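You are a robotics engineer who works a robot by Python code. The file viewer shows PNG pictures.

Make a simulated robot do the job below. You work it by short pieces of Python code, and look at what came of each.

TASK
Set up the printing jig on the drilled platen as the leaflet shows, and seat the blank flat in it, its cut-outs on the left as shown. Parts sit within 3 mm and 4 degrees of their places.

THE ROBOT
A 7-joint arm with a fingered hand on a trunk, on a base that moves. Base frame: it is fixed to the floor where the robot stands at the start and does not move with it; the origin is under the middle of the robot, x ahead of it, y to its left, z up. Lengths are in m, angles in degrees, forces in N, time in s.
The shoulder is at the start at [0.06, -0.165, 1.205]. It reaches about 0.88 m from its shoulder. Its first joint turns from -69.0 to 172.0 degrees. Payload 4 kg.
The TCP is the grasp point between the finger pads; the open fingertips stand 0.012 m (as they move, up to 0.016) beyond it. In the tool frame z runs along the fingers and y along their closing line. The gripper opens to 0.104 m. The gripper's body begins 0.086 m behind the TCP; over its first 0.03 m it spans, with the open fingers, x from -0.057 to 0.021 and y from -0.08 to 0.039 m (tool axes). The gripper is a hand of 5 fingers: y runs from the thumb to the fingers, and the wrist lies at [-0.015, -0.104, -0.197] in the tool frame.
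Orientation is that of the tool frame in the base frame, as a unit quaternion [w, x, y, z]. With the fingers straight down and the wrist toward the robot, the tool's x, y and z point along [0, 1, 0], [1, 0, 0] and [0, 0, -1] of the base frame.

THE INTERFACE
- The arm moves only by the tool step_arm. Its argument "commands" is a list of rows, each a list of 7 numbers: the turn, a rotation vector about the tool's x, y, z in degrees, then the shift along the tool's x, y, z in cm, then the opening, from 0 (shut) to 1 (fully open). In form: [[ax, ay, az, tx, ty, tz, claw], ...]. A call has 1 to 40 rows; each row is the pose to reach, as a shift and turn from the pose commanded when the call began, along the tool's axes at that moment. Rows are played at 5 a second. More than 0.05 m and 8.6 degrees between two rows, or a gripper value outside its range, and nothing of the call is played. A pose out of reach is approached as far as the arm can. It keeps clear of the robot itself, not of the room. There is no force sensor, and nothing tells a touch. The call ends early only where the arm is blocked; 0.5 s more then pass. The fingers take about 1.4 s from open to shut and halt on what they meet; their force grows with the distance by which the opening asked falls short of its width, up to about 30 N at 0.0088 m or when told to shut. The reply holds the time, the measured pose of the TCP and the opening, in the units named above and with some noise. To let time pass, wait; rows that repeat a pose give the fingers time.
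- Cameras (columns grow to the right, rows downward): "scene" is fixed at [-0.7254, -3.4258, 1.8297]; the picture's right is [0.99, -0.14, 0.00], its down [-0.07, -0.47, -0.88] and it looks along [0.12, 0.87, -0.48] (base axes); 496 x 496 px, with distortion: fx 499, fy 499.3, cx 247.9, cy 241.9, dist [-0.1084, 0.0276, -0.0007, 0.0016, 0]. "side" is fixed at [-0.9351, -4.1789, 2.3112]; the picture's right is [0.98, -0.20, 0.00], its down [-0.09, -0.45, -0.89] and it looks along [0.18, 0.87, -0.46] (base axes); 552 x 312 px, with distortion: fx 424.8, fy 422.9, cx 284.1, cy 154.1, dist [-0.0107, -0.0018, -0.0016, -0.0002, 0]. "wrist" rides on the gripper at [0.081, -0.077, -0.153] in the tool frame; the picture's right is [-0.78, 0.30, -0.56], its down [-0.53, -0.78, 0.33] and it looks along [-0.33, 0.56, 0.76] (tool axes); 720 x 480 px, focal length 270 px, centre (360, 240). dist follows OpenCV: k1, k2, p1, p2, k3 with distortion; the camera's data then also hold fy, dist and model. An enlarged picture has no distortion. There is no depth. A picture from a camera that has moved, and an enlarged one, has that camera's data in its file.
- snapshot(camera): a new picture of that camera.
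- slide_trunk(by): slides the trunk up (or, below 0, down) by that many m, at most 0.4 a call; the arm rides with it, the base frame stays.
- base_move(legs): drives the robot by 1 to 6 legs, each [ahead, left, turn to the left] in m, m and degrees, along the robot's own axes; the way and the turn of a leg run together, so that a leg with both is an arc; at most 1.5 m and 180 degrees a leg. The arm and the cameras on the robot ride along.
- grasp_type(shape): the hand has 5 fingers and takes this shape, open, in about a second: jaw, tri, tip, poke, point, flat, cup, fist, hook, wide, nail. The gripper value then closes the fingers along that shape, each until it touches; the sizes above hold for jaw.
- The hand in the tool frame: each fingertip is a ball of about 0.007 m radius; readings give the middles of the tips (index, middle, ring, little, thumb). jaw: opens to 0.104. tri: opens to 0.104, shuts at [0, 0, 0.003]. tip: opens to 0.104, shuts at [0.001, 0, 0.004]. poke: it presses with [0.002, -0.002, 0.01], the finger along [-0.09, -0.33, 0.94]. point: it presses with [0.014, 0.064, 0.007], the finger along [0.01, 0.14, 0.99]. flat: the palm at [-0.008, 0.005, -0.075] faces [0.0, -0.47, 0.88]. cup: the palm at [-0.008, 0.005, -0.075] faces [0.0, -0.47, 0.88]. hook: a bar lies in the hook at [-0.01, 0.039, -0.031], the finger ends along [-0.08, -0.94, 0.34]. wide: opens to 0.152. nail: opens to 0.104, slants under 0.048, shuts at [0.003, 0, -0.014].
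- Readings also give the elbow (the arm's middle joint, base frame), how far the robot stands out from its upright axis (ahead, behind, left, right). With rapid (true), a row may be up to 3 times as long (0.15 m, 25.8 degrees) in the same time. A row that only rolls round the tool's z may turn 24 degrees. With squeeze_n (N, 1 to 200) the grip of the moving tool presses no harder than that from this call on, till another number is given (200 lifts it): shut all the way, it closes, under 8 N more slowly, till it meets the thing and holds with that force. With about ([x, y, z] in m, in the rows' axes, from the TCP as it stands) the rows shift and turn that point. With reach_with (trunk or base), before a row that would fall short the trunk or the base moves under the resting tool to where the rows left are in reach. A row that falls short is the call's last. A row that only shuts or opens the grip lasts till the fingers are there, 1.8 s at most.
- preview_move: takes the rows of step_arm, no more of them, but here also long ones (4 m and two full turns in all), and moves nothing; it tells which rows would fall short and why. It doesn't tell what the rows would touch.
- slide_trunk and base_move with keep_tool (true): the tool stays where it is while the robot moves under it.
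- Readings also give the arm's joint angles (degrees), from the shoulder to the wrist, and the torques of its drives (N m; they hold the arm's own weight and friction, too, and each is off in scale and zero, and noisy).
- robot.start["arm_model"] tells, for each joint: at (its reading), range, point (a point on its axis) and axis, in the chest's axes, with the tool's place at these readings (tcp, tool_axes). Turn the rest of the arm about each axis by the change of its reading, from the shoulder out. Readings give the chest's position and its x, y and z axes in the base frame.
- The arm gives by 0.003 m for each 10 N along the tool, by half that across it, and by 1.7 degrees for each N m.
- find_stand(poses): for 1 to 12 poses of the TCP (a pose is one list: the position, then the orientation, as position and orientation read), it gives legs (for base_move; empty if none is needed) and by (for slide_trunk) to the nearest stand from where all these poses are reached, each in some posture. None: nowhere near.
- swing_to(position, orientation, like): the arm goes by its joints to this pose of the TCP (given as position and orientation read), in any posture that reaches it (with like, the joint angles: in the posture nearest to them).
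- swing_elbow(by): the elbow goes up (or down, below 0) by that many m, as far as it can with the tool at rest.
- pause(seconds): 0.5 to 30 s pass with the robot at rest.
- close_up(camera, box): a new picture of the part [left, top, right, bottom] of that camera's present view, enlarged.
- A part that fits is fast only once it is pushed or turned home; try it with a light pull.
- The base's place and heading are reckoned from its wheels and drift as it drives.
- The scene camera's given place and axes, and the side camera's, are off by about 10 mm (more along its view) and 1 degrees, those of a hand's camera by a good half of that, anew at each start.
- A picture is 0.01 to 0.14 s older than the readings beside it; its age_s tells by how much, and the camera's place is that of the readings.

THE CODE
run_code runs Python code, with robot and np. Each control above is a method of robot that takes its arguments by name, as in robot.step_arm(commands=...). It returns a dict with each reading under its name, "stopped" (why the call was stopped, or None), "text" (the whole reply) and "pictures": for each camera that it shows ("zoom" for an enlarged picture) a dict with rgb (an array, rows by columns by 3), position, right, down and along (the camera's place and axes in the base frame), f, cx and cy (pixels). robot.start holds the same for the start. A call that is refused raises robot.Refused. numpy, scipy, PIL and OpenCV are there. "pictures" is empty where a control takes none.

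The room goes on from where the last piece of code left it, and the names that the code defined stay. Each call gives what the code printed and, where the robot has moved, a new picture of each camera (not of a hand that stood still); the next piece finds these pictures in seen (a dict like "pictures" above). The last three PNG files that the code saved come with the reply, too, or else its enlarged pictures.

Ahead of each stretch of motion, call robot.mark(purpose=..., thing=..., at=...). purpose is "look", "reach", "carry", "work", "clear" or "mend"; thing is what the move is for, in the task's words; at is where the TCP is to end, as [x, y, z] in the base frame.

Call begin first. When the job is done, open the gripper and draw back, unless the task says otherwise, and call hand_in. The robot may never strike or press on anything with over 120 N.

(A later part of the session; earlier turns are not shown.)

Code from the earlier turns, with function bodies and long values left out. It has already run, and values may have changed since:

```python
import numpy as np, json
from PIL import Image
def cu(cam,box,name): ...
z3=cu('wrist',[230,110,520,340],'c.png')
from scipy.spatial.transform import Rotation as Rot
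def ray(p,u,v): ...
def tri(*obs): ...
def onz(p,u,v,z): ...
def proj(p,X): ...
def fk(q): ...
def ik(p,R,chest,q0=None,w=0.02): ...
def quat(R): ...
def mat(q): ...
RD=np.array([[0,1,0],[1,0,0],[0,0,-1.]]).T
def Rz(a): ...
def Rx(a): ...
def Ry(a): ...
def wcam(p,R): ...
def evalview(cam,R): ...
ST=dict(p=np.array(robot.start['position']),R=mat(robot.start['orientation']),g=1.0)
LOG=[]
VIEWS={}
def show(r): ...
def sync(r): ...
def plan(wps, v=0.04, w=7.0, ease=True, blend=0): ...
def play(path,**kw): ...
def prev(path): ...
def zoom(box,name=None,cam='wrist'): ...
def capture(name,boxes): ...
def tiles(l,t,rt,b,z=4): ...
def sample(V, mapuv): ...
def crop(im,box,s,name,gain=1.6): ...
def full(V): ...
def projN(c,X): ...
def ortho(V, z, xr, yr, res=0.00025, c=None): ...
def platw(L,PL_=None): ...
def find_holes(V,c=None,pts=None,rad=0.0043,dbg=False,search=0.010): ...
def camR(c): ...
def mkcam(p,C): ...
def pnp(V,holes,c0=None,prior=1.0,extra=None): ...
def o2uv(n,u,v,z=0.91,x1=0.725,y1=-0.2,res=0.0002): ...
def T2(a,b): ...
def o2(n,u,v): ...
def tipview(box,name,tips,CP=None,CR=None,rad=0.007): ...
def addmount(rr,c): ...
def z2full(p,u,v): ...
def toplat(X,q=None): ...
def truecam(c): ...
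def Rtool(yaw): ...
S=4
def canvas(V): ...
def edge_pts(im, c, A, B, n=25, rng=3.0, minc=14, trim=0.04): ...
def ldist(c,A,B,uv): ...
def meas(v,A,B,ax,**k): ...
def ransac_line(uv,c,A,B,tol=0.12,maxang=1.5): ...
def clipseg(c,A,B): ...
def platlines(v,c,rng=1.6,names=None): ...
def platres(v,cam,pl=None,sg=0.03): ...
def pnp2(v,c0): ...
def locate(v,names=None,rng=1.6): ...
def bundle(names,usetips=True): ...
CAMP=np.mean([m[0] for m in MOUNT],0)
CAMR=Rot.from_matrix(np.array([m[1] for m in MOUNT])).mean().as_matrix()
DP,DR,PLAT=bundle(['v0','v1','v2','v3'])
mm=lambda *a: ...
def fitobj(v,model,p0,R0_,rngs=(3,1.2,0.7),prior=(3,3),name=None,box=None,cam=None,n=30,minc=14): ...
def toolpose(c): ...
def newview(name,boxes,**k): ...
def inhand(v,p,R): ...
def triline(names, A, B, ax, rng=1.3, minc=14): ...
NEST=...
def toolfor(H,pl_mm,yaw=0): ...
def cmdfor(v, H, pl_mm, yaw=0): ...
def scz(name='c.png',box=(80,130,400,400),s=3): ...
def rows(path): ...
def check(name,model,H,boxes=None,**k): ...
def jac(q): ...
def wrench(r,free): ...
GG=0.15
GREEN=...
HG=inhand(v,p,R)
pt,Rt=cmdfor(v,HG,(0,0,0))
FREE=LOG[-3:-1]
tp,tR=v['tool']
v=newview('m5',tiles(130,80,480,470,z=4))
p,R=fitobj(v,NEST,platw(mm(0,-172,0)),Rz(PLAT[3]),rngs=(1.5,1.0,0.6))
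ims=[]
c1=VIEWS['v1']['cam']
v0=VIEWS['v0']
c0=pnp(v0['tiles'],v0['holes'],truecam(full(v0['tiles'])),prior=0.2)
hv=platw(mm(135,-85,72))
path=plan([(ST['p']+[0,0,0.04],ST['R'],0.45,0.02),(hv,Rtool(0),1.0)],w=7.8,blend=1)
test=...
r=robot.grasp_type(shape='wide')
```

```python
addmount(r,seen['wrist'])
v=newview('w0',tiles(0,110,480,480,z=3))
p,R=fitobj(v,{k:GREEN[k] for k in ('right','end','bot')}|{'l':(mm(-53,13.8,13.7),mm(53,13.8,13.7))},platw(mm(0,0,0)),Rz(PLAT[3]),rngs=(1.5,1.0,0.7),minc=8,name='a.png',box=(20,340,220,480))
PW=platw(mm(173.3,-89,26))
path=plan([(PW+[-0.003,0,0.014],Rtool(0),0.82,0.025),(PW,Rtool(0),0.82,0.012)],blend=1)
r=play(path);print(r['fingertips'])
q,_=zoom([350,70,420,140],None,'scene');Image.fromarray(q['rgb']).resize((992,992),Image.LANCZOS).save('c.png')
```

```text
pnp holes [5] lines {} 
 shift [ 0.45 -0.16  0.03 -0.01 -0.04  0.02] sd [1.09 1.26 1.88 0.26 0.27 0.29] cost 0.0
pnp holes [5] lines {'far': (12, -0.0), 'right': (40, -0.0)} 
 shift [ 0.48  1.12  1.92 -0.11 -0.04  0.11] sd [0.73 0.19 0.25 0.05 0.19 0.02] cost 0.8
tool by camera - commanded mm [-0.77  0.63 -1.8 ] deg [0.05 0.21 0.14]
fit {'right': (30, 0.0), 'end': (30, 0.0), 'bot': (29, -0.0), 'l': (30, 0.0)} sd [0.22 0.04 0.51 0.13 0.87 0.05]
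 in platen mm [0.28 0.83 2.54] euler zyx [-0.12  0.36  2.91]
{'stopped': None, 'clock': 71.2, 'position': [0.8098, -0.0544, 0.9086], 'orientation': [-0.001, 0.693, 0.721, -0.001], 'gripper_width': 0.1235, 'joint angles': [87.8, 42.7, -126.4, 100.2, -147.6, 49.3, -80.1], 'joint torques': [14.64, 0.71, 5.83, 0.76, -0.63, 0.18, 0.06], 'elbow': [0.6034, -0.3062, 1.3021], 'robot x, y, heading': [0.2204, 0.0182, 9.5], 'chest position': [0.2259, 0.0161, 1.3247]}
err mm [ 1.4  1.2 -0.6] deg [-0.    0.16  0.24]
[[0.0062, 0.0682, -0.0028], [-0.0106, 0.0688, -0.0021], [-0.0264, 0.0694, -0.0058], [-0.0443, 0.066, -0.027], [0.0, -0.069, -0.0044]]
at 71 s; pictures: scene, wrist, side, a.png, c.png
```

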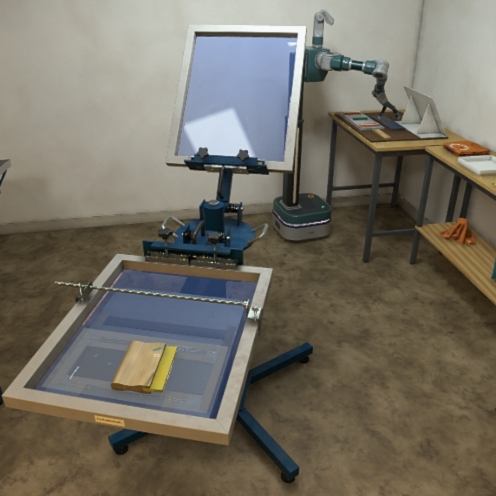

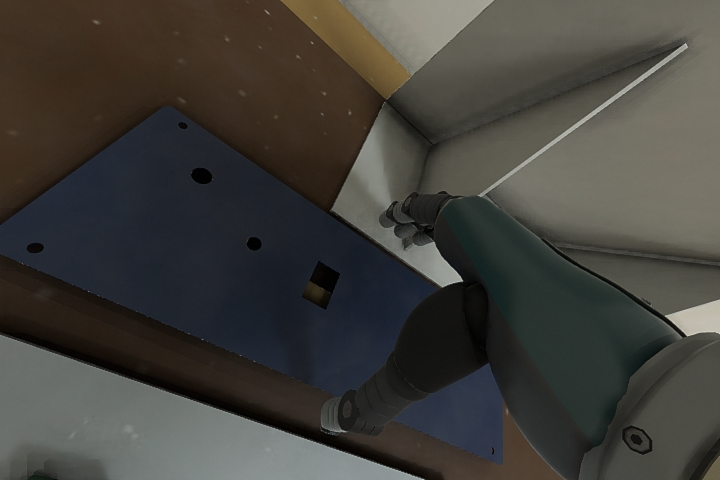

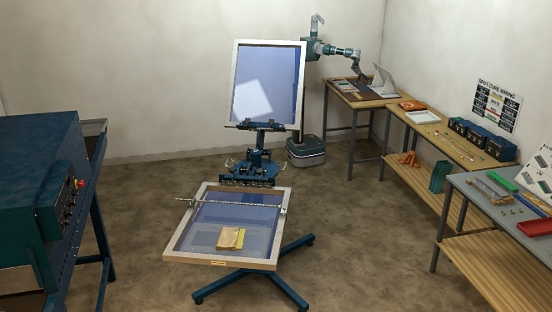

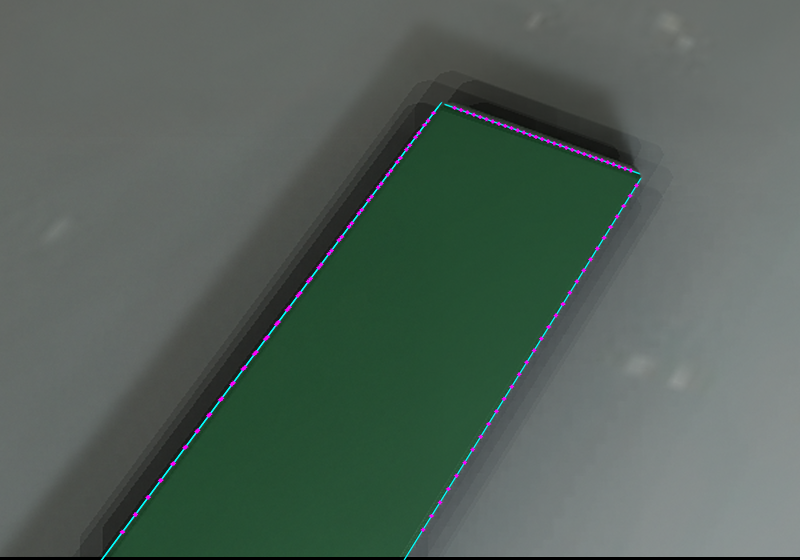

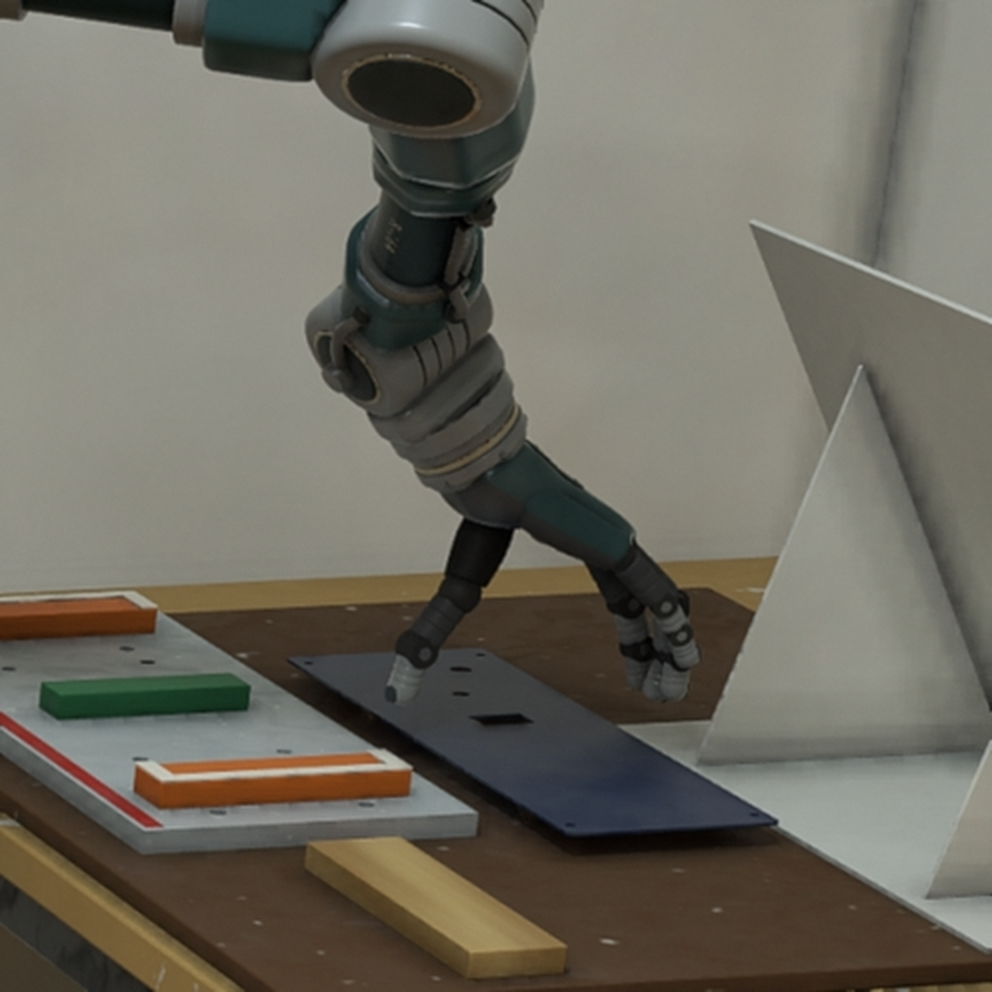

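```python
addmount(r,seen['wrist'])
for nm in ('v1','m1b'):
    w=VIEWS[nm];z=0.0016
    print(nm,'near',meas(w,(.1158,-.26,z),(.1158,.07,z),0,rng=1,minc=8),'far',meas(w,(.2308,-.1,z),(.2308,-.01,z),0,rng=1,minc=8),'left',meas(w,(.122,.0847,z),(.14,.0847,z),1,rng=1,minc=8),'right',meas(w,(.122,-.2753,z),(.19,-.2753,z),1,rng=1,minc=8))
    print('  win',meas(w,(.163,-.0513,z),(.19,-.0513,z),1,rng=1,n=10,minc=8),meas(w,(.1613,-.07,z),(.1613,-.053,z),0,rng=1,n=10,minc=8),meas(w,(.163,-.0713,0),(.19,-.0713,0),1,rng=.6,n=10,minc=8),meas(w,(.1913,-.07,0),(.1913,-.053,0),0,rng=.6,n=10,minc=8))
BLANK={'near':(mm(-57.5,-174,0.8),mm(-57.5,174,0.8)),'far':(mm(57.5,-174,1.6),mm(57.5,174,1.6)),'left':(mm(-52,180,1.6),mm(52,180,1.6)),'right':(mm(-52,-180,1.6),mm(52,-180,1.6)),
 'w1':(mm(-12,44,1.6),mm(18,44,1.6)),'w2':(mm(-12,24,1.6),mm(-12,44,1.6))}
V=capture('w1',tiles(0,95,520,480,z=4));v=VIEWS['w1'];v['im']=canvas(V);v['cam']=truecam(full(V));v['tool']=toolpose(v['cam'])
p,R=fitobj(v,BLANK,platw(mm(173.3,-95.25,0)),Rz(PLAT[3]),rngs=(4,1.5,0.8),n=60,minc=8,name='a.png',box=(0,95,520,480));HK=inhand(v,p,R)
print(Rot.from_matrix(RD@HK[1]).as_euler('ZYX',degrees=True))
```

```text
v1 near (np.float64(115.7), np.float64(0.12), np.float64(-0.01), 25) far (np.float64(231.02), np.float64(0.01), np.float64(-0.01), 25) left (np.float64(84.91), np.float64(0.04), np.float64(0.34), 25) right (np.float64(-275.27), np.float64(0.03), np.float64(-0.01), 25)
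  win (np.float64(-51.27), np.float64(0.07), np.float64(-0.11), 10) (np.float64(161.52), np.float64(0.01), np.float64(-0.04), 10) (np.float64(-71.59), np.float64(0.02), np.float64(-0.0), 9) (np.float64(191.5), np.float64(0.06), np.float64(0.73), 7)
m1b near (np.float64(115.92), np.float64(0.08), np.float64(0.0), 25) far (np.float64(230.97), np.float64(0.01), np.float64(-0.0), 25) left (np.float64(84.77), np.float64(0.01), np.float64(0.01), 25) right (np.float64(-275.28), np.float64(0.1), np.float64(0.01), 25)
  win (np.float64(-51.28), np.float64(0.04), np.float64(-0.22), 10) (np.float64(161.46), np.float64(0.01), np.float64(-0.13), 10) (np.float64(-71.23), np.float64(0.01), np.float64(-0.03), 8) (np.float64(191.4), np.float64(0.01), np.float64(0.02), 10)
fit {'near': (52, -0.0), 'far': (43, 0.01), 'left': (60, 0.0), 'right': (27, -0.0), 'w1': (57, -0.0), 'w2': (60, -0.0)} sd [0.02 0.02 0.03 0.02 0.05 0.01]
 in platen mm [173.36 -96.22  -1.09] euler zyx [ 0.1  -0.01 -0.04]
 in tool mm [-8.13 -0.35 24.79]
[-0.17001954 -0.20928058 -0.09028474]
at 71 s; pictures: none, as the robot has not moved
```

```python
tp,tR=v['tool'];pb=tp+tR@HK[0];Rb=tR@HK[1]
Rg=Rx(2.5)@Rb@RD
pg=pb+Rb@mm(0,5.5,-1.5)
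pc=pg-(tp-v['p']);Rc=(tR@v['R'].T).T@Rg
GB=0.69
path=plan([(pc,Rc,0.82)],v=0.011)+[(pc,Rc,0.82),(pc,Rc,GB)]
print([ (toplat(a[0])*1000).round(1) for a in path])
r=play(path,squeeze_n=18);print(r['fingertips'],wrench(r,LOG[-3:-1])[0])
def blankview(name,H,loc=False,boxes=None,**k):
    V=capture(name,boxes or tiles(0,60,540,480,z=4));v=VIEWS[name];v['im']=canvas(V)
    if loc:
        locate(v);tp,tR=toolpose(v['cam']);print('tool by camera - commanded mm',((tp-ST['p'])*1000).round(2),'deg',np.degrees(Rot.from_matrix(tR@ST['R'].T).as_rotvec()).round(2))
    else: v['cam']=truecam(full(V))
    v['tool']=toolpose(v['cam']);tp,tR=v['tool']
    p,R=fitobj(v,BLANK,tp+tR@H[0],tR@H[1],rngs=k.pop('rngs',(4,1.5,0.8)),n=60,minc=8,name=k.pop('png','a.png'),box=(0,60,540,480));H=inhand(v,p,R)
    print(' in tool deg',Rot.from_matrix(RD@H[1]).as_euler('ZYX',degrees=True).round(2))
    return v,H
v,HK=blankview('w2',(Rg.T@(pb-pg),Rg.T@Rb))
q,_=zoom([350,85,410,145],None,'scene');Image.fromarray(q['rgb']).resize((992,992),Image.LANCZOS).save('c.png')
```

```text
[array([173.3, -89.3,  23.1]), array([173.2, -89.9,  17. ]), array([173. , -90.7,   8.7]), array([172.9, -91.3,   2.6]), array([172.9, -91.6,  -0.3]), array([172.9, -91.6,  -0.3]), array([172.9, -91.6,  -0.3])]
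{'stopped': None, 'clock': 73.8, 'position': [0.8075, -0.0578, 0.8833], 'orientation': [-0.013, 0.695, 0.719, 0.017], 'gripper_width': 0.1099, 'joint angles': [83.3, 43.4, -125.3, 97.8, -152.8, 46.0, -76.8], 'joint torques': [13.09, 0.85, 4.83, 0.67, -0.22, 0.02, 0.04], 'elbow': [0.5961, -0.3078, 1.2802], 'robot x, y, heading': [0.2204, 0.0182, 9.5], 'chest position': [0.2253, 0.016, 1.3247]}
err mm [-0.6  0.4  0.4] deg [ 0.02 -0.06  0.08]
[[0.0057, 0.0632, -0.0006], [-0.0109, 0.0622, 0.0035], [-0.0273, 0.0626, -0.0021], [-0.0429, 0.0547, -0.0181], [0.0, -0.0633, -0.0004]] [ 0.52  1.62  1.01 -0.29 -0.35 -0.14]
fit {'near': (45, 0.01), 'far': (41, 0.01), 'left': (60, -0.0), 'w1': (60, 0.01), 'w2': (60, -0.02)} sd [0.03 0.03 0.08 0.04 0.04 0.01]
 in platen mm [173.97 -96.88  -0.43] euler zyx [-0.03  0.   -0.01]
 in tool mm [-4.74  1.1  -0.53]
 in tool deg [-0.02  0.39 -2.44]
at 74 s; pictures: scene, wrist, side, c.png
```

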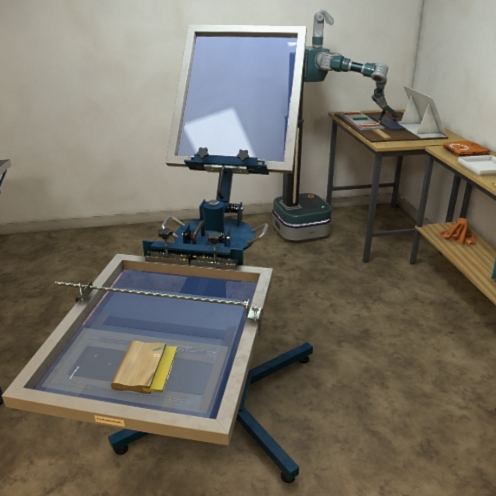

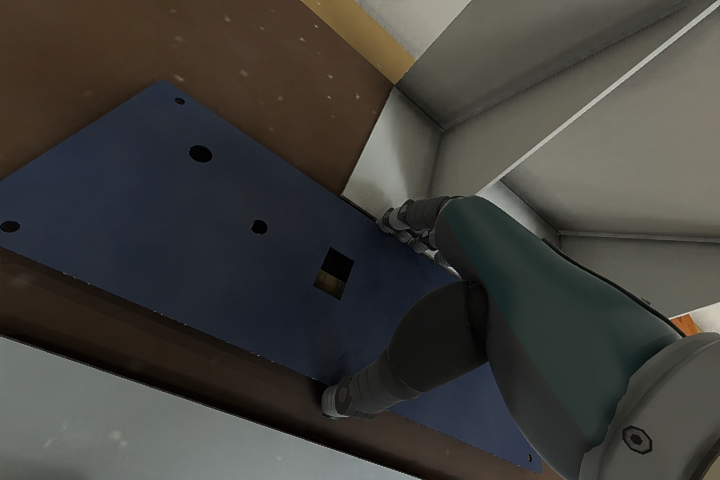

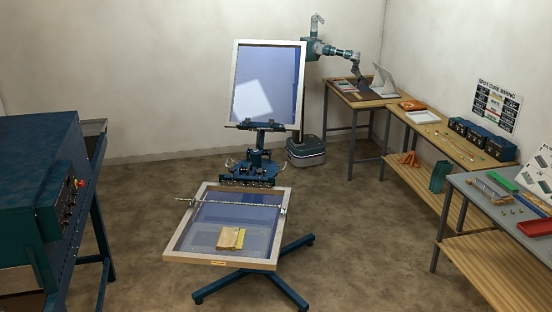

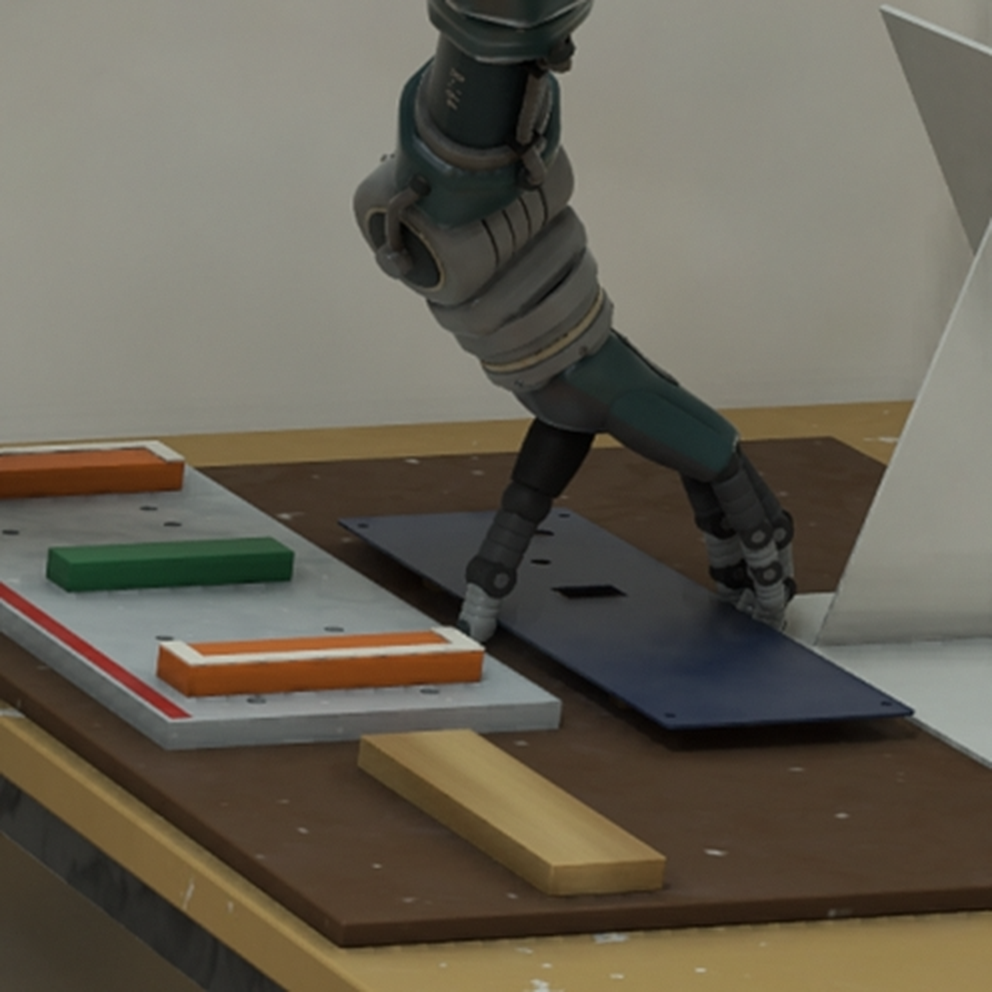

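```python
pe,_=toolfor(HK,(0,0,14))
robot.mark(purpose='carry',thing='blank',at=[float(x) for x in pe])
p0=ST['p'].copy()
r=play([(p0+[0,0,dz/1000],ST['R'],GB) for dz in (3,8,15)]);print(r['fingertips'],wrench(r,LOG[-4:-2])[0])
v,HK=blankview('w3',HK,rngs=(8,3,1.0))
q,_=zoom([350,85,410,145],None,'scene');Image.fromarray(q['rgb']).resize((992,992),Image.LANCZOS).save('c.png')
```

```text
{'stopped': None, 'clock': 74.9, 'position': [0.8086, -0.0562, 0.8948], 'orientation': [-0.012, 0.695, 0.719, 0.017], 'gripper_width': 0.0912, 'joint angles': [85.2, 44.2, -125.3, 99.6, -151.1, 47.0, -78.0], 'joint torques': [13.77, 0.82, 5.98, 1.02, -0.51, 0.15, 0.05], 'elbow': [0.5967, -0.3123, 1.2915], 'robot x, y, heading': [0.2204, 0.0182, 9.5], 'chest position': [0.2257, 0.0161, 1.3247]}
err mm [ 0.5  2.  -3.1] deg [-0.06 -0.14  0.08]
[[0.0063, 0.0548, 0.0028], [-0.0103, 0.055, 0.0046], [-0.0277, 0.0582, -0.0011], [-0.043, 0.0535, -0.0177], [-0.0008, -0.0528, 0.0043]] [ 1.62  1.32 -1.45 -0.19 -0.   -0.07]
fit {'near': (53, 0.0), 'far': (17, 0.0), 'w1': (51, -0.0), 'w2': (54, -0.0)} sd [0.03 0.04 0.12 0.08 0.11 0.01]
 in platen mm [167.79 -92.66  10.28] euler zyx [ 0.04 -0.63  0.04]
 in tool mm [-1.33 -3.91  1.06]
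 in tool deg [ 0.18 -0.3  -2.33]
at 75 s; pictures: scene, wrist, side, c.png
```

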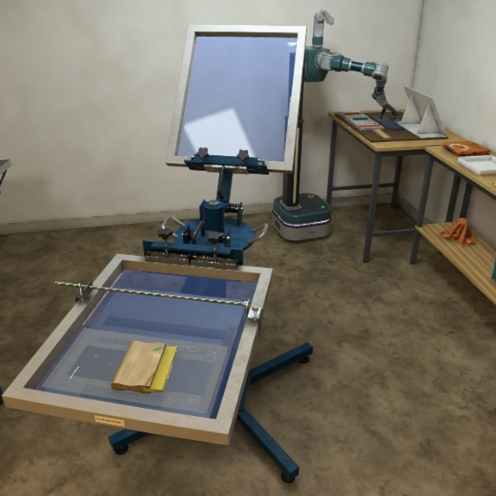

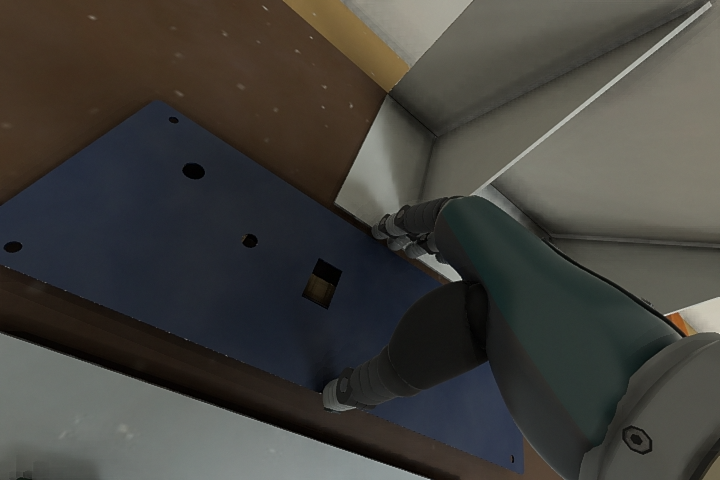

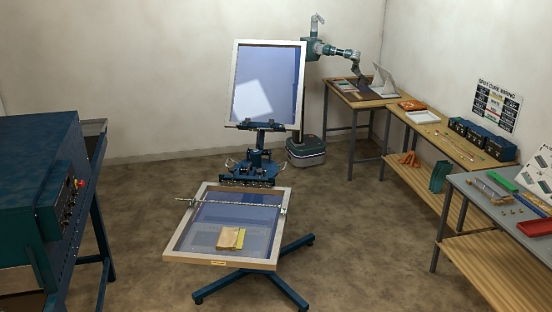

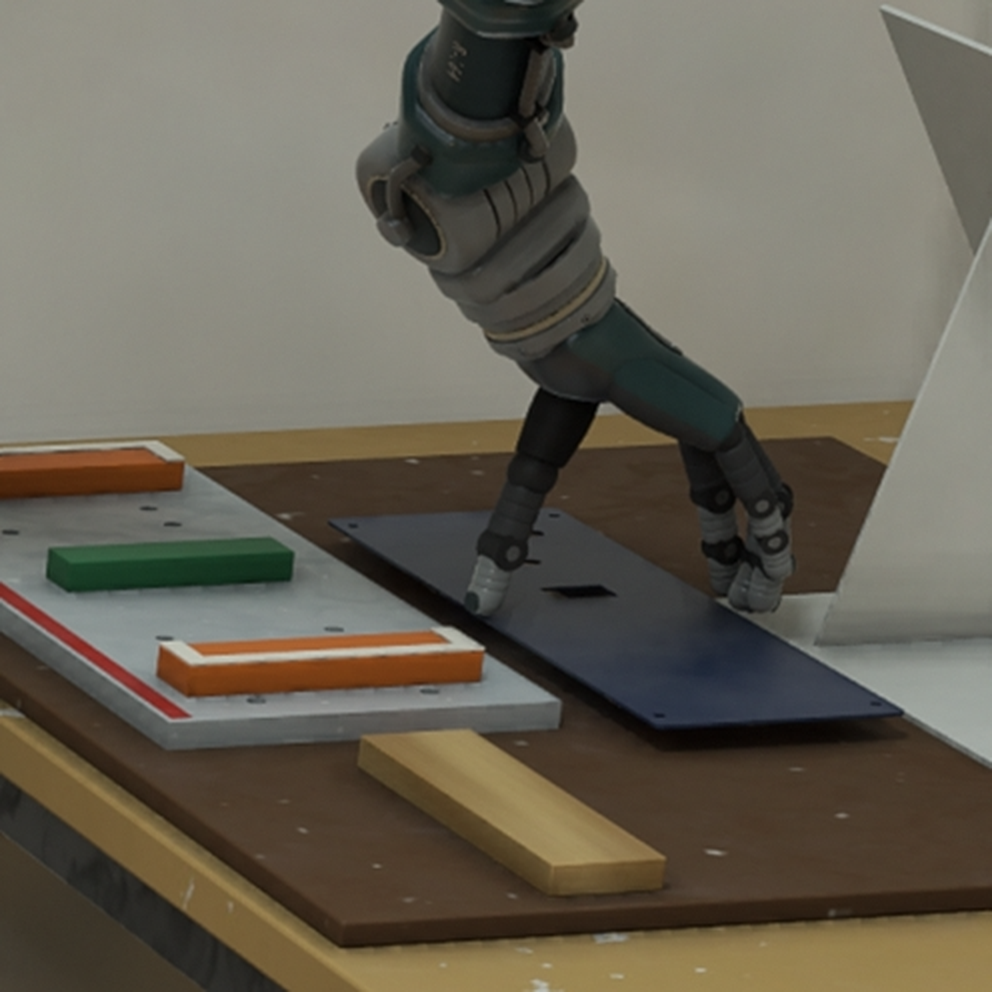

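```python
v=VIEWS['w3'];tp,tR=v['tool'];print((toplat(tp)*1000).round(1))
for g_ in [(169,-95.5,0)]:
    p,R=fitobj(v,BLANK,platw(mm(*g_)),Rz(PLAT[3]),rngs=(8,3,1.0),n=60,minc=8,name='a.png',box=(0,60,540,480));HK=inhand(v,p,R)
def cropv(nm,box,s=2.5,g=1.8): 
    im=VIEWS[nm]['im'][box[1]*S:box[3]*S,box[0]*S:box[2]*S];return np.array(Image.fromarray(np.clip(im*g,0,255).astype(np.uint8)).resize((int(im.shape[1]*s),int(im.shape[0]*s)),Image.LANCZOS))
Image.fromarray(np.hstack([cropv('w2',(305,360,385,430),2),cropv('w3',(305,360,385,430),2)])).save('b.png')
Image.fromarray(np.hstack([cropv('w2',(365,195,465,285),1.8),cropv('w3',(365,195,465,285),1.8)])).save('c.png')
print(r['text'])
```

```text
[171.7 -91.4  11.4]
fit {'near': (57, -0.03), 'far': (43, 0.02), 'left': (48, 0.04), 'right': (13, -0.0), 'w1': (60, -0.01), 'w2': (54, 0.02)} sd [0.02 0.03 0.03 0.02 0.05 0.01]
 in platen mm [168.56 -95.6   -1.63] euler zyx [ 0.02  0.05 -0.05]
 in tool mm [-4.76 -3.21 12.84]
clock: 74.9
position: [0.8086, -0.0562, 0.8948]
orientation: [-0.012, 0.695, 0.719, 0.017]
gripper_width: 0.0912
shape: wide
fingertips: [[0.0063, 0.0548, 0.0028], [-0.0103, 0.055, 0.0046], [-0.0277, 0.0582, -0.0011], [-0.043, 0.0535, -0.0177], [-0.0008, -0.0528, 0.0043]]
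joint angles: [85.2, 44.2, -125.3, 99.6, -151.1, 47.0, -78.0]
joint torques: [13.77, 0.82, 5.98, 1.02, -0.51, 0.15, 0.05]
elbow: [0.5967, -0.3123, 1.2915]
joints allow a turn about the tool's z of: [310.0, -50.0]
trunk travel left (down, up): [-0.82, 0.09]
robot x, y, heading: [0.2204, 0.0182, 9.5]
stands out: [0.639, 0.24, 0.24, 0.474]
chest position: [0.2257, 0.0161, 1.3247]
chest axes: [[0.9856, 0.1693, -0.0026], [-0.1693, 0.9856, 0.0027], [0.003, -0.0022, 1.0]]
at 75 s; pictures: b.png, c.png
```

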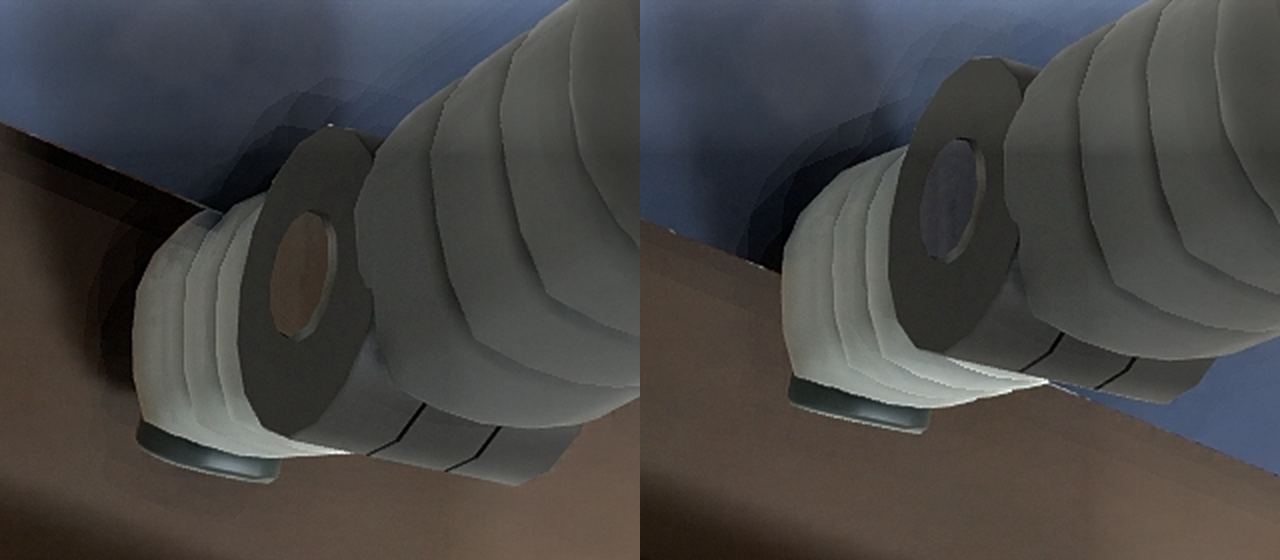

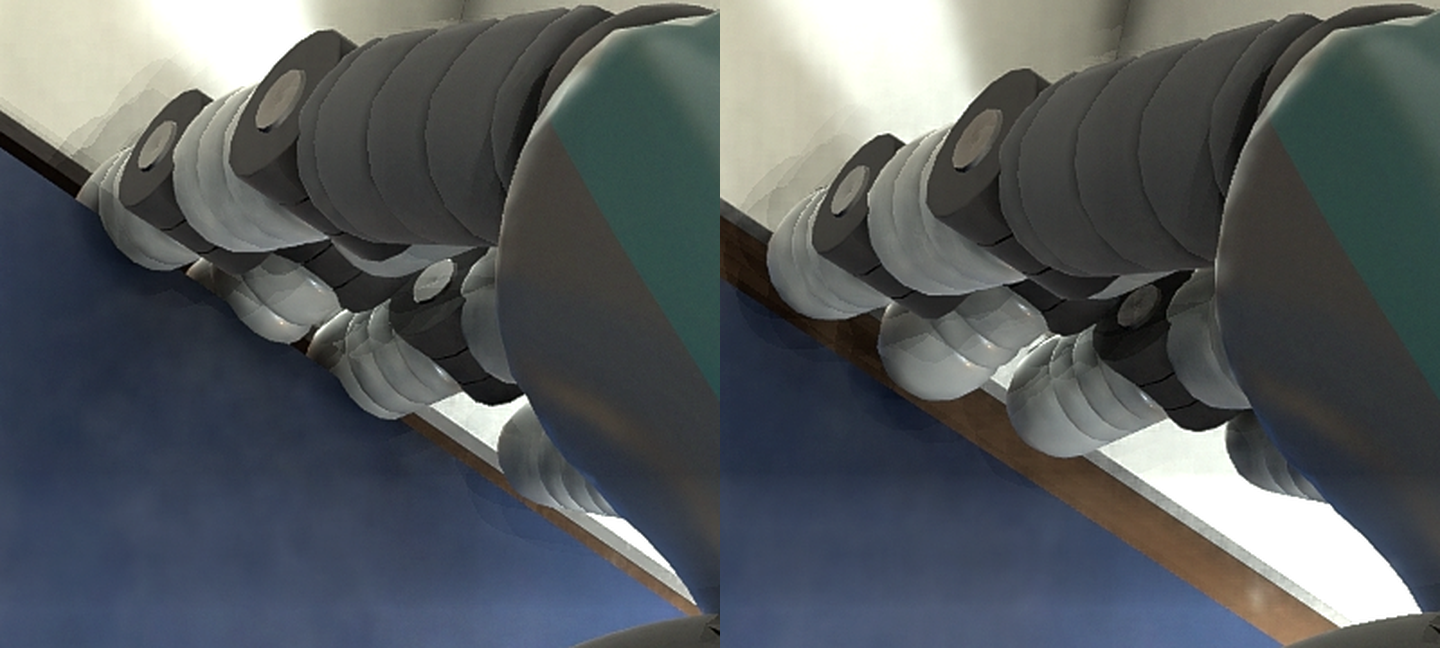

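```python
ct=mkcam(CAMP+CAMR@DP,CAMR@DR)
for nm,uv,tip in [('jaw104',(344.5,380),(0,-59.3,1.9)),('jaw52',(351.7,357.2),(0.2,-33.8,3)),('nest',(355,341.5),(0.6,-22.7,2.7)),('green',(357.8,336.2),(0,-20.7,2.8)),('wide closed',(342.8,394.4),(0,-63.3,-0.4)),('wide91',(344,385),(-0.8,-52.8,4.3))]:
    o,d=ray(ct,*uv);out=[]
    for x in (0.008,0.010):
        K=(o+d*(x-o[0])/d[0])*1000;D=np.array(tip)-K
        out.append((K.round(1),'len',round(np.hypot(D[1],D[2]),1),'outward slant',round(np.degrees(np.arctan2(-D[1],D[2])))))
    print(nm,out)
q,_=zoom([366,118,396,138],None,'scene');Image.fromarray(np.clip(q['rgb']*1.6,0,255).astype(np.uint8)).resize((992,992),Image.LANCZOS).save('a.png')
q,_=zoom([280,240,380,320],None);Image.fromarray(np.clip(q['rgb']*1.5,0,255).astype(np.uint8)).save('b.png')
```

```text
jaw104 [(array([  8. , -52.9, -15.6]), 'len', np.float64(18.6), 'outward slant', 20), (array([ 10. , -53.4, -19. ]), 'len', np.float64(21.7), 'outward slant', 16)]
jaw52 [(array([  8. , -41.5, -15.8]), 'len', np.float64(20.3), 'outward slant', -22), (array([ 10. , -42.2, -19.2]), 'len', np.float64(23.8), 'outward slant', -21)]
nest [(array([  8. , -32.9, -14.2]), 'len', np.float64(19.8), 'outward slant', -31), (array([ 10. , -33.8, -17.7]), 'len', np.float64(23.3), 'outward slant', -29)]
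green [(array([  8. , -29.9, -15.5]), 'len', np.float64(20.5), 'outward slant', -27), (array([ 10. , -31. , -18.9]), 'len', np.float64(24.0), 'outward slant', -25)]
wide closed [(array([  8. , -59.4, -18.1]), 'len', np.float64(18.1), 'outward slant', 12), (array([ 10. , -59.7, -21.5]), 'len', np.float64(21.4), 'outward slant', 10)]
wide91 [(array([  8. , -55.2, -16.5]), 'len', np.float64(21.0), 'outward slant', -7), (array([ 10. , -55.6, -20. ]), 'len', np.float64(24.4), 'outward slant', -7)]
at 75 s; pictures: a.png, b.png
```

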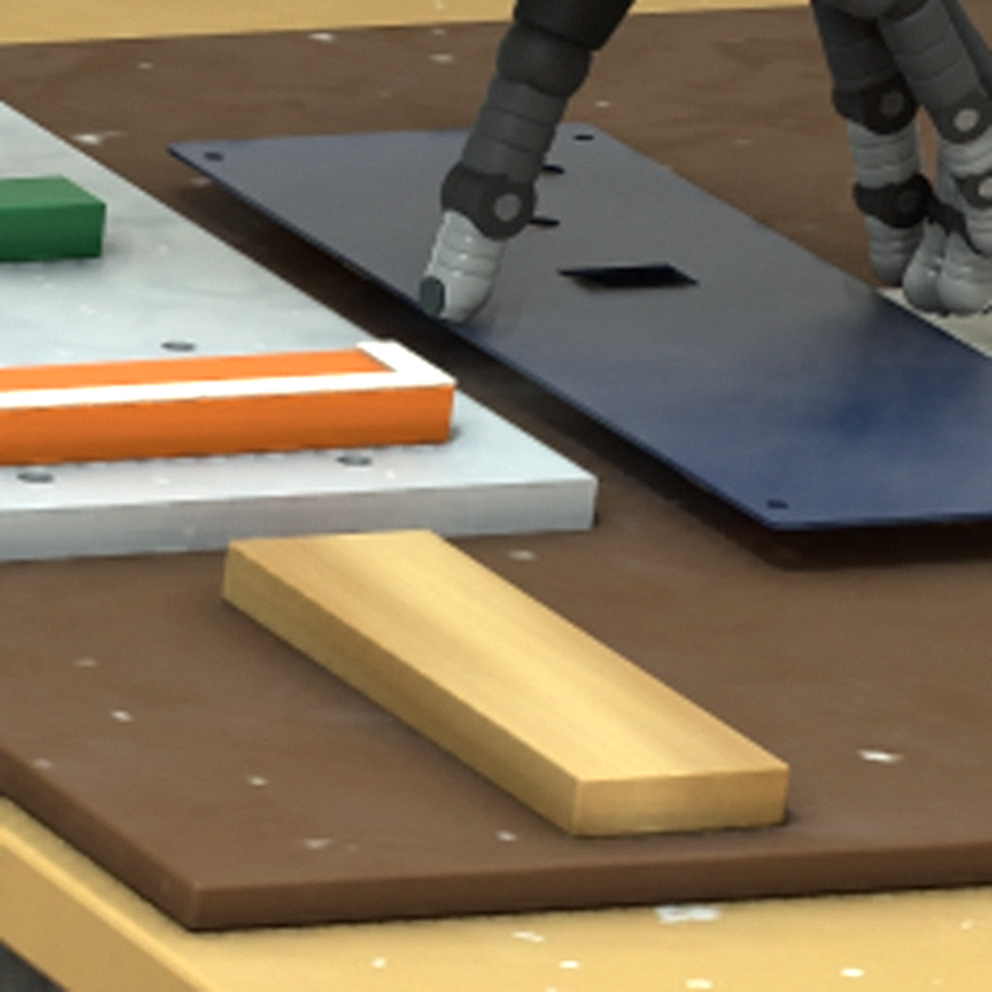

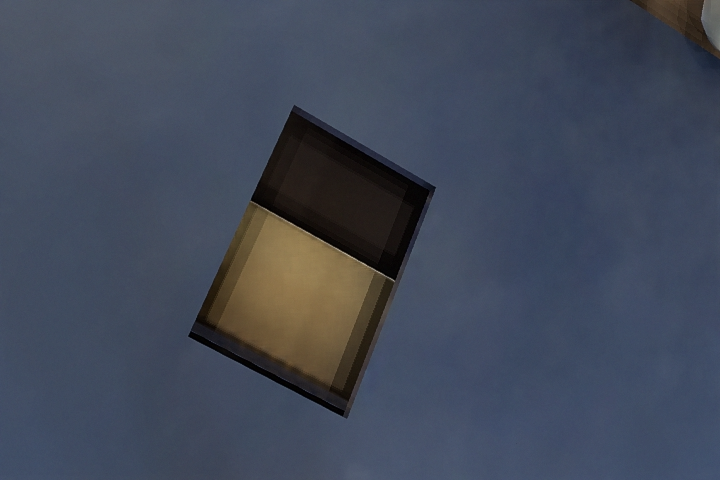

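```python
v=VIEWS['w3'];tp,tR=v['tool'];pb=tp+tR@HK[0];Rb=tR@HK[1]
Rg=Ry(-1.0)@Rx(2.5)@Rb@RD
print('thumb, index height mm',(Rg@mm(0,-63,0))[2]*1000,(Rg@mm(6,63,0))[2]*1000)
pg=pb+Rb@mm(1.2,5.5,-3.5)
off=(tp-v['p'])+np.array([0,0,0.0007])
pc=pg-off;Rc=(tR@v['R'].T).T@Rg
robot.mark(purpose='mend',thing='blank',at=[float(x) for x in pg])
top=pc.copy();top[2]=ST['p'][2]+0.001
r=play([(top,Rc,0.81),(top,Rc,0.81)]);print(r['fingertips'])
v,HK=blankview('w4',HK,rngs=(4,2,0.8),png='a.png')
Image.fromarray(np.hstack([cropv('w4',(295,370,375,450),1.6),cropv('w4',(365,190,465,270),1.6)])).save('b.png')
```

```text
thumb, index height mm -1.1442628368268446 1.3970385038940056
{'stopped': None, 'clock': 76.1, 'position': [0.8062, -0.0566, 0.8969], 'orientation': [-0.01, 0.695, 0.718, 0.02], 'gripper_width': 0.122, 'joint angles': [85.0, 44.5, -125.1, 100.4, -152.2, 47.8, -77.2], 'joint torques': [14.26, 0.01, 6.01, 0.5, -0.53, 0.07, -0.04], 'elbow': [0.5928, -0.3122, 1.2893], 'robot x, y, heading': [0.2204, 0.0182, 9.5], 'chest position': [0.2258, 0.016, 1.3247]}
err mm [ 0.1  0.4 -2. ] deg [-0.03  0.17 -0.15]
[[0.0056, 0.0678, -0.0028], [-0.0112, 0.0692, -0.0019], [-0.0286, 0.0693, -0.0057], [-0.0421, 0.0664, -0.0256], [0.0, -0.0684, -0.0032]]
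fit {'near': (52, -0.01), 'far': (44, 0.0), 'left': (60, 0.0), 'right': (13, -0.0), 'w1': (58, -0.01), 'w2': (60, 0.01)} sd [0.02 0.02 0.03 0.01 0.04 0.01]
 in platen mm [169.71 -96.17  -0.64] euler zyx [0.12 0.03 0.01]
 in tool mm [-5.63 -1.4  14.2 ]
 in tool deg [ 0.16  0.82 -2.4 ]
at 76 s; pictures: scene, wrist, side, b.png
```

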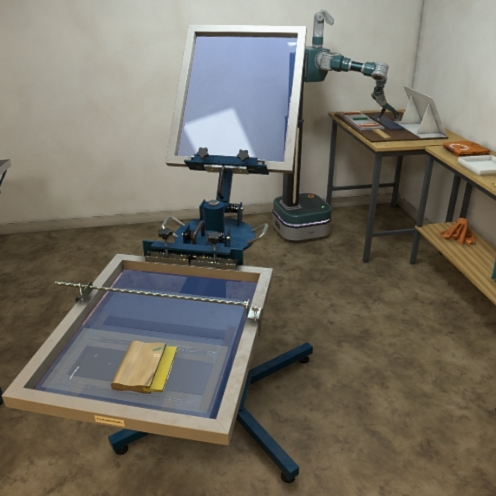

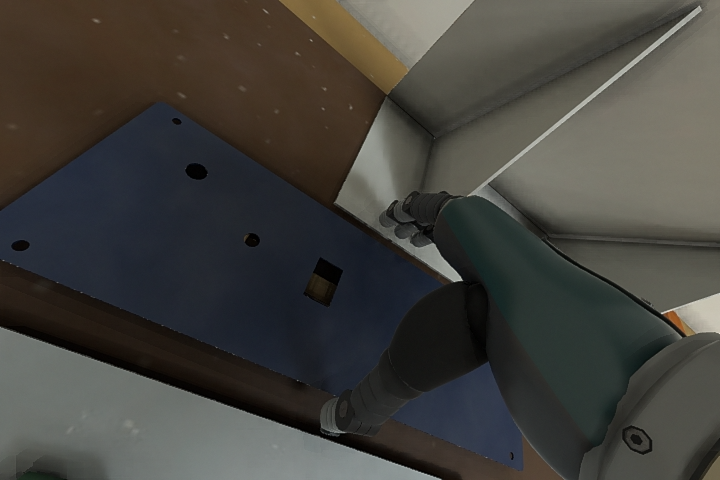

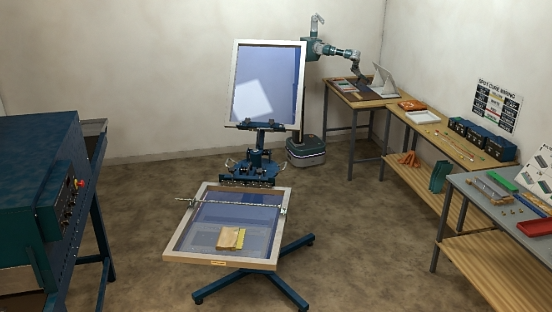

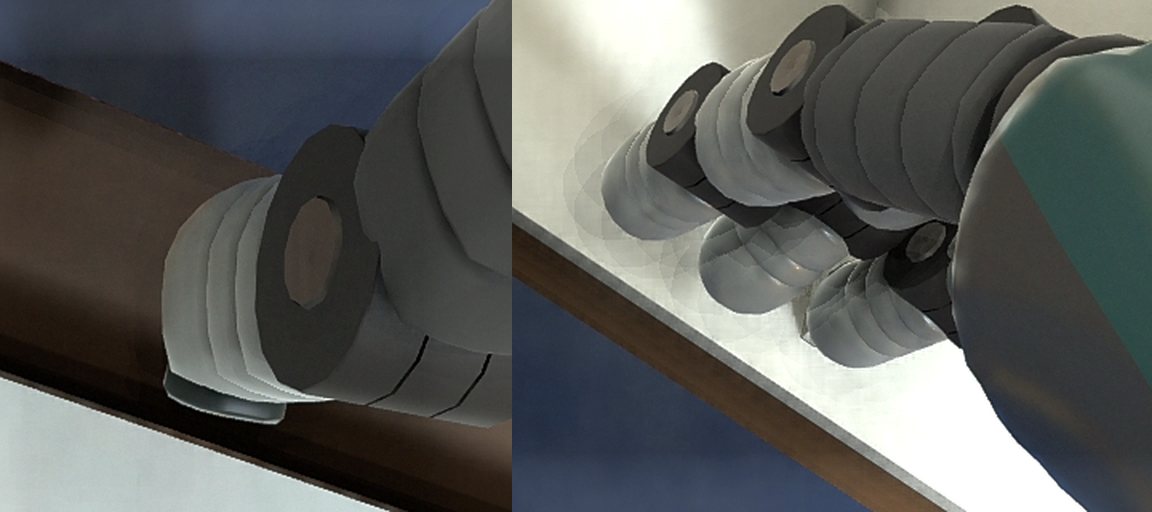

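```python
pc=ST['p']+[0,0,-0.0182];GB=0.735
path=plan([(pc,Rc,0.81)],v=0.009)+[(pc,Rc,0.81),(pc,Rc,GB)]
r=play(path,squeeze_n=12);print(r['fingertips'],wrench(r,[LOG[-2]])[0])
v,HK=blankview('w5',(HK[0]+mm(0,1,-17.7),HK[1]))
Image.fromarray(np.hstack([cropv('w5',(295,360,375,440),1.6),cropv('w5',(365,190,465,270),1.6)])).save('b.png')
q,_=zoom([366,118,396,138],None,'scene');Image.fromarray(np.clip(q['rgb']*1.6,0,255).astype(np.uint8)).resize((992,992),Image.LANCZOS).save('c.png')
```

```text
{'stopped': None, 'clock': 78.2, 'position': [0.8063, -0.0556, 0.8795], 'orientation': [-0.009, 0.695, 0.718, 0.02], 'gripper_width': 0.1157, 'joint angles': [82.4, 43.5, -124.7, 98.2, -154.3, 46.9, -76.0], 'joint torques': [14.06, 0.28, 6.03, -0.14, -0.71, 0.25, 0.1], 'elbow': [0.5966, -0.3062, 1.2762], 'robot x, y, heading': [0.2203, 0.0182, 9.5], 'chest position': [0.2251, 0.0161, 1.3247]}
err mm [ 0.2  1.4 -1.2] deg [-0.11  0.09 -0.15]
[[0.0054, 0.0639, 0.0004], [-0.0115, 0.0633, -0.0003], [-0.0286, 0.0625, -0.001], [-0.0428, 0.059, -0.0211], [0.0001, -0.0623, -0.0015]] [-1.33 -0.09  1.81 -0.06  0.3   0.13]
fit {'near': (39, 0.02), 'far': (39, 0.0), 'left': (60, -0.01), 'w1': (60, 0.01), 'w2': (60, -0.03)} sd [0.03 0.03 0.08 0.04 0.04 0.01]
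 in platen mm [171.32 -95.94  -0.76] euler zyx [-0.27 -0.    0.09]
 in tool mm [-5.38  1.01 -3.09]
 in tool deg [-0.27  0.83 -2.33]
at 78 s; pictures: scene, wrist, side, b.png, c.png
```

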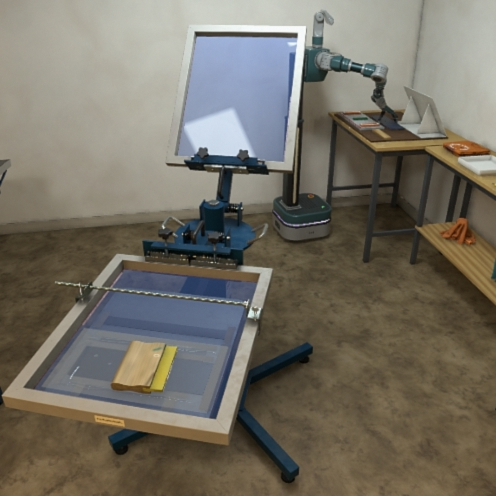

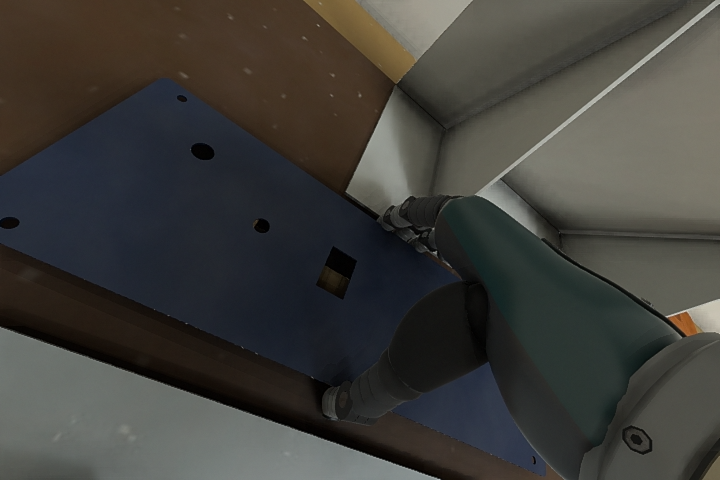

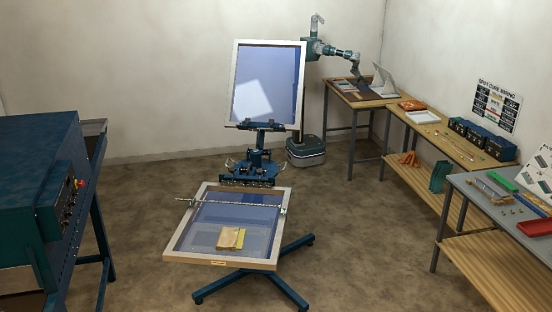

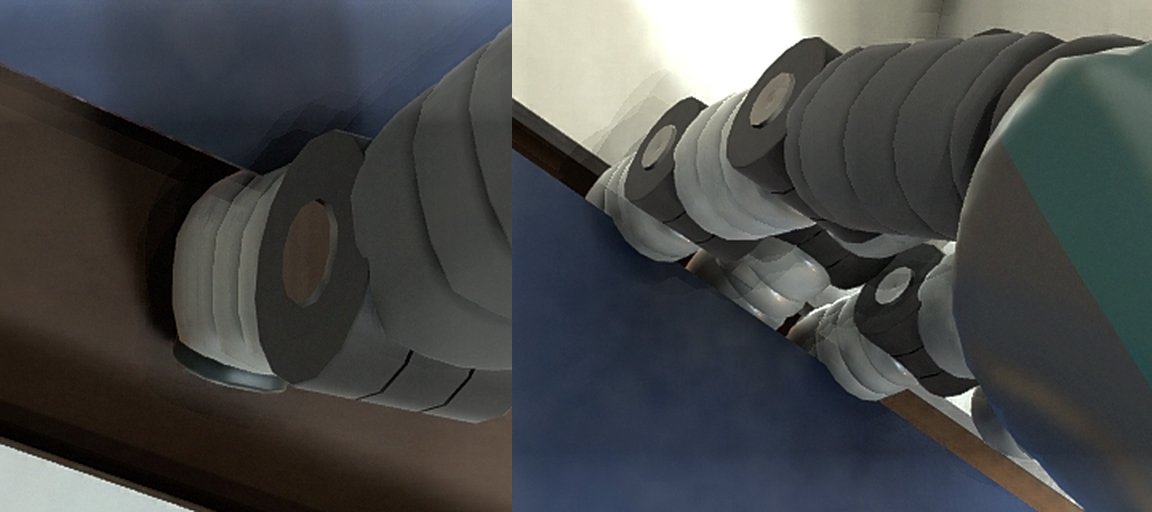

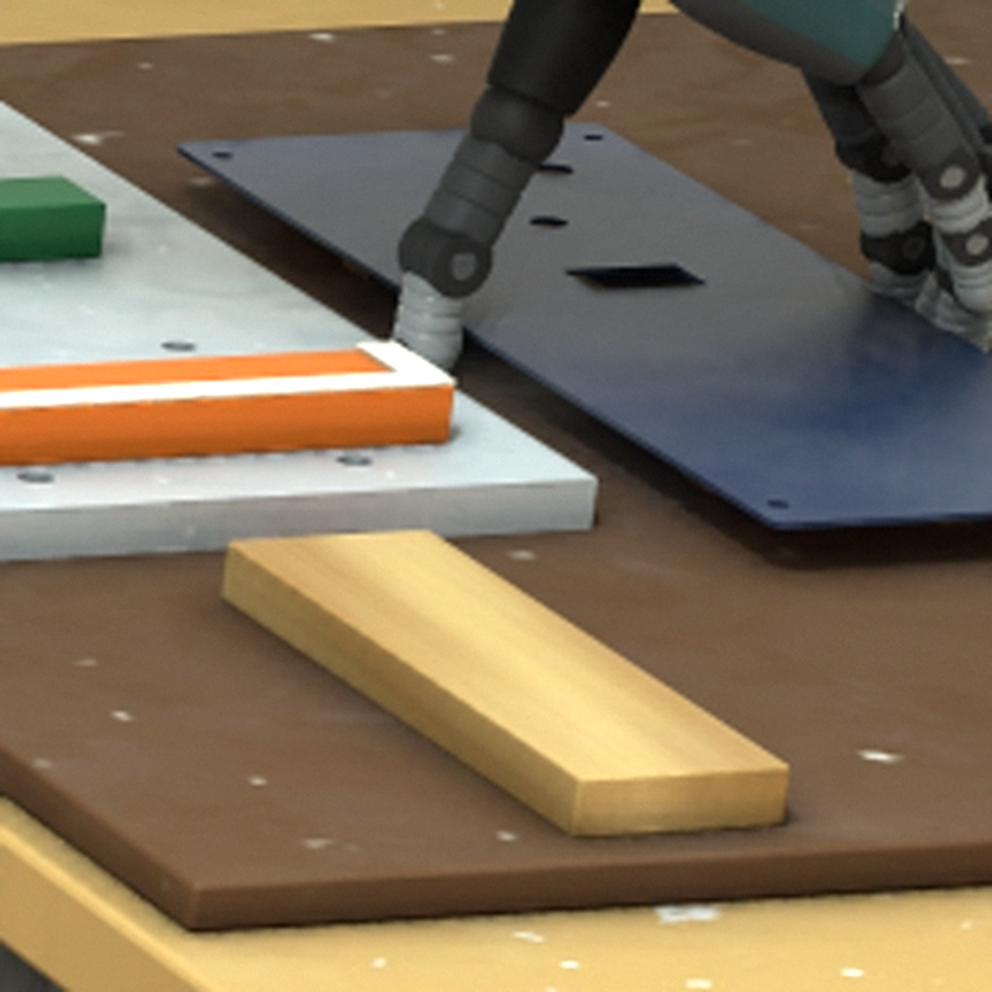

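```python
robot.mark(purpose='carry',thing='blank',at=[float(x) for x in pe])
p0=ST['p'].copy()
r=play([(p0+[0,0,dz/1000],ST['R'],GB) for dz in (2,4.5)]);print(r['fingertips'],r['gripper_width'])
v,HK=blankview('w6',HK,rngs=(6,2,0.8))
Image.fromarray(np.hstack([cropv('w6',(295,360,375,440),1.6),cropv('w6',(365,190,465,270),1.6)])).save('b.png')
q,_=zoom([366,118,396,138],None,'scene');Image.fromarray(np.clip(q['rgb']*1.6,0,255).astype(np.uint8)).resize((992,992),Image.LANCZOS).save('c.png')
```

```text
{'stopped': None, 'clock': 79.1, 'position': [0.8057, -0.0569, 0.8803], 'orientation': [-0.01, 0.695, 0.719, 0.019], 'gripper_width': 0.1155, 'joint angles': [82.8, 43.8, -124.8, 98.6, -153.9, 47.0, -76.3], 'joint torques': [15.68, 0.13, 7.33, 0.59, -0.8, 0.22, 0.05], 'elbow': [0.5972, -0.3127, 1.279], 'robot x, y, heading': [0.2204, 0.0182, 9.5], 'chest position': [0.2264, 0.015, 1.3226]}
err mm [-0.4  0.1 -4.9] deg [-0.12  0.25 -0.07]
[[0.006, 0.0646, -0.0008], [-0.0114, 0.0637, -0.0006], [-0.027, 0.063, -0.0014], [-0.0428, 0.059, -0.0211], [0.0017, -0.0625, -0.0003]] 0.1155
fit {'near': (42, 0.01), 'far': (42, 0.0), 'left': (60, -0.01), 'w1': (58, 0.01), 'w2': (60, -0.03)} sd [0.03 0.03 0.09 0.04 0.04 0.01]
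 in platen mm [171.83 -97.08  -0.42] euler zyx [-0.83 -0.69  0.04]
 in tool mm [-5.13  1.58 -1.47]
 in tool deg [-0.67 -0.08 -2.36]
at 79 s; pictures: scene, wrist, side, b.png, c.png
```

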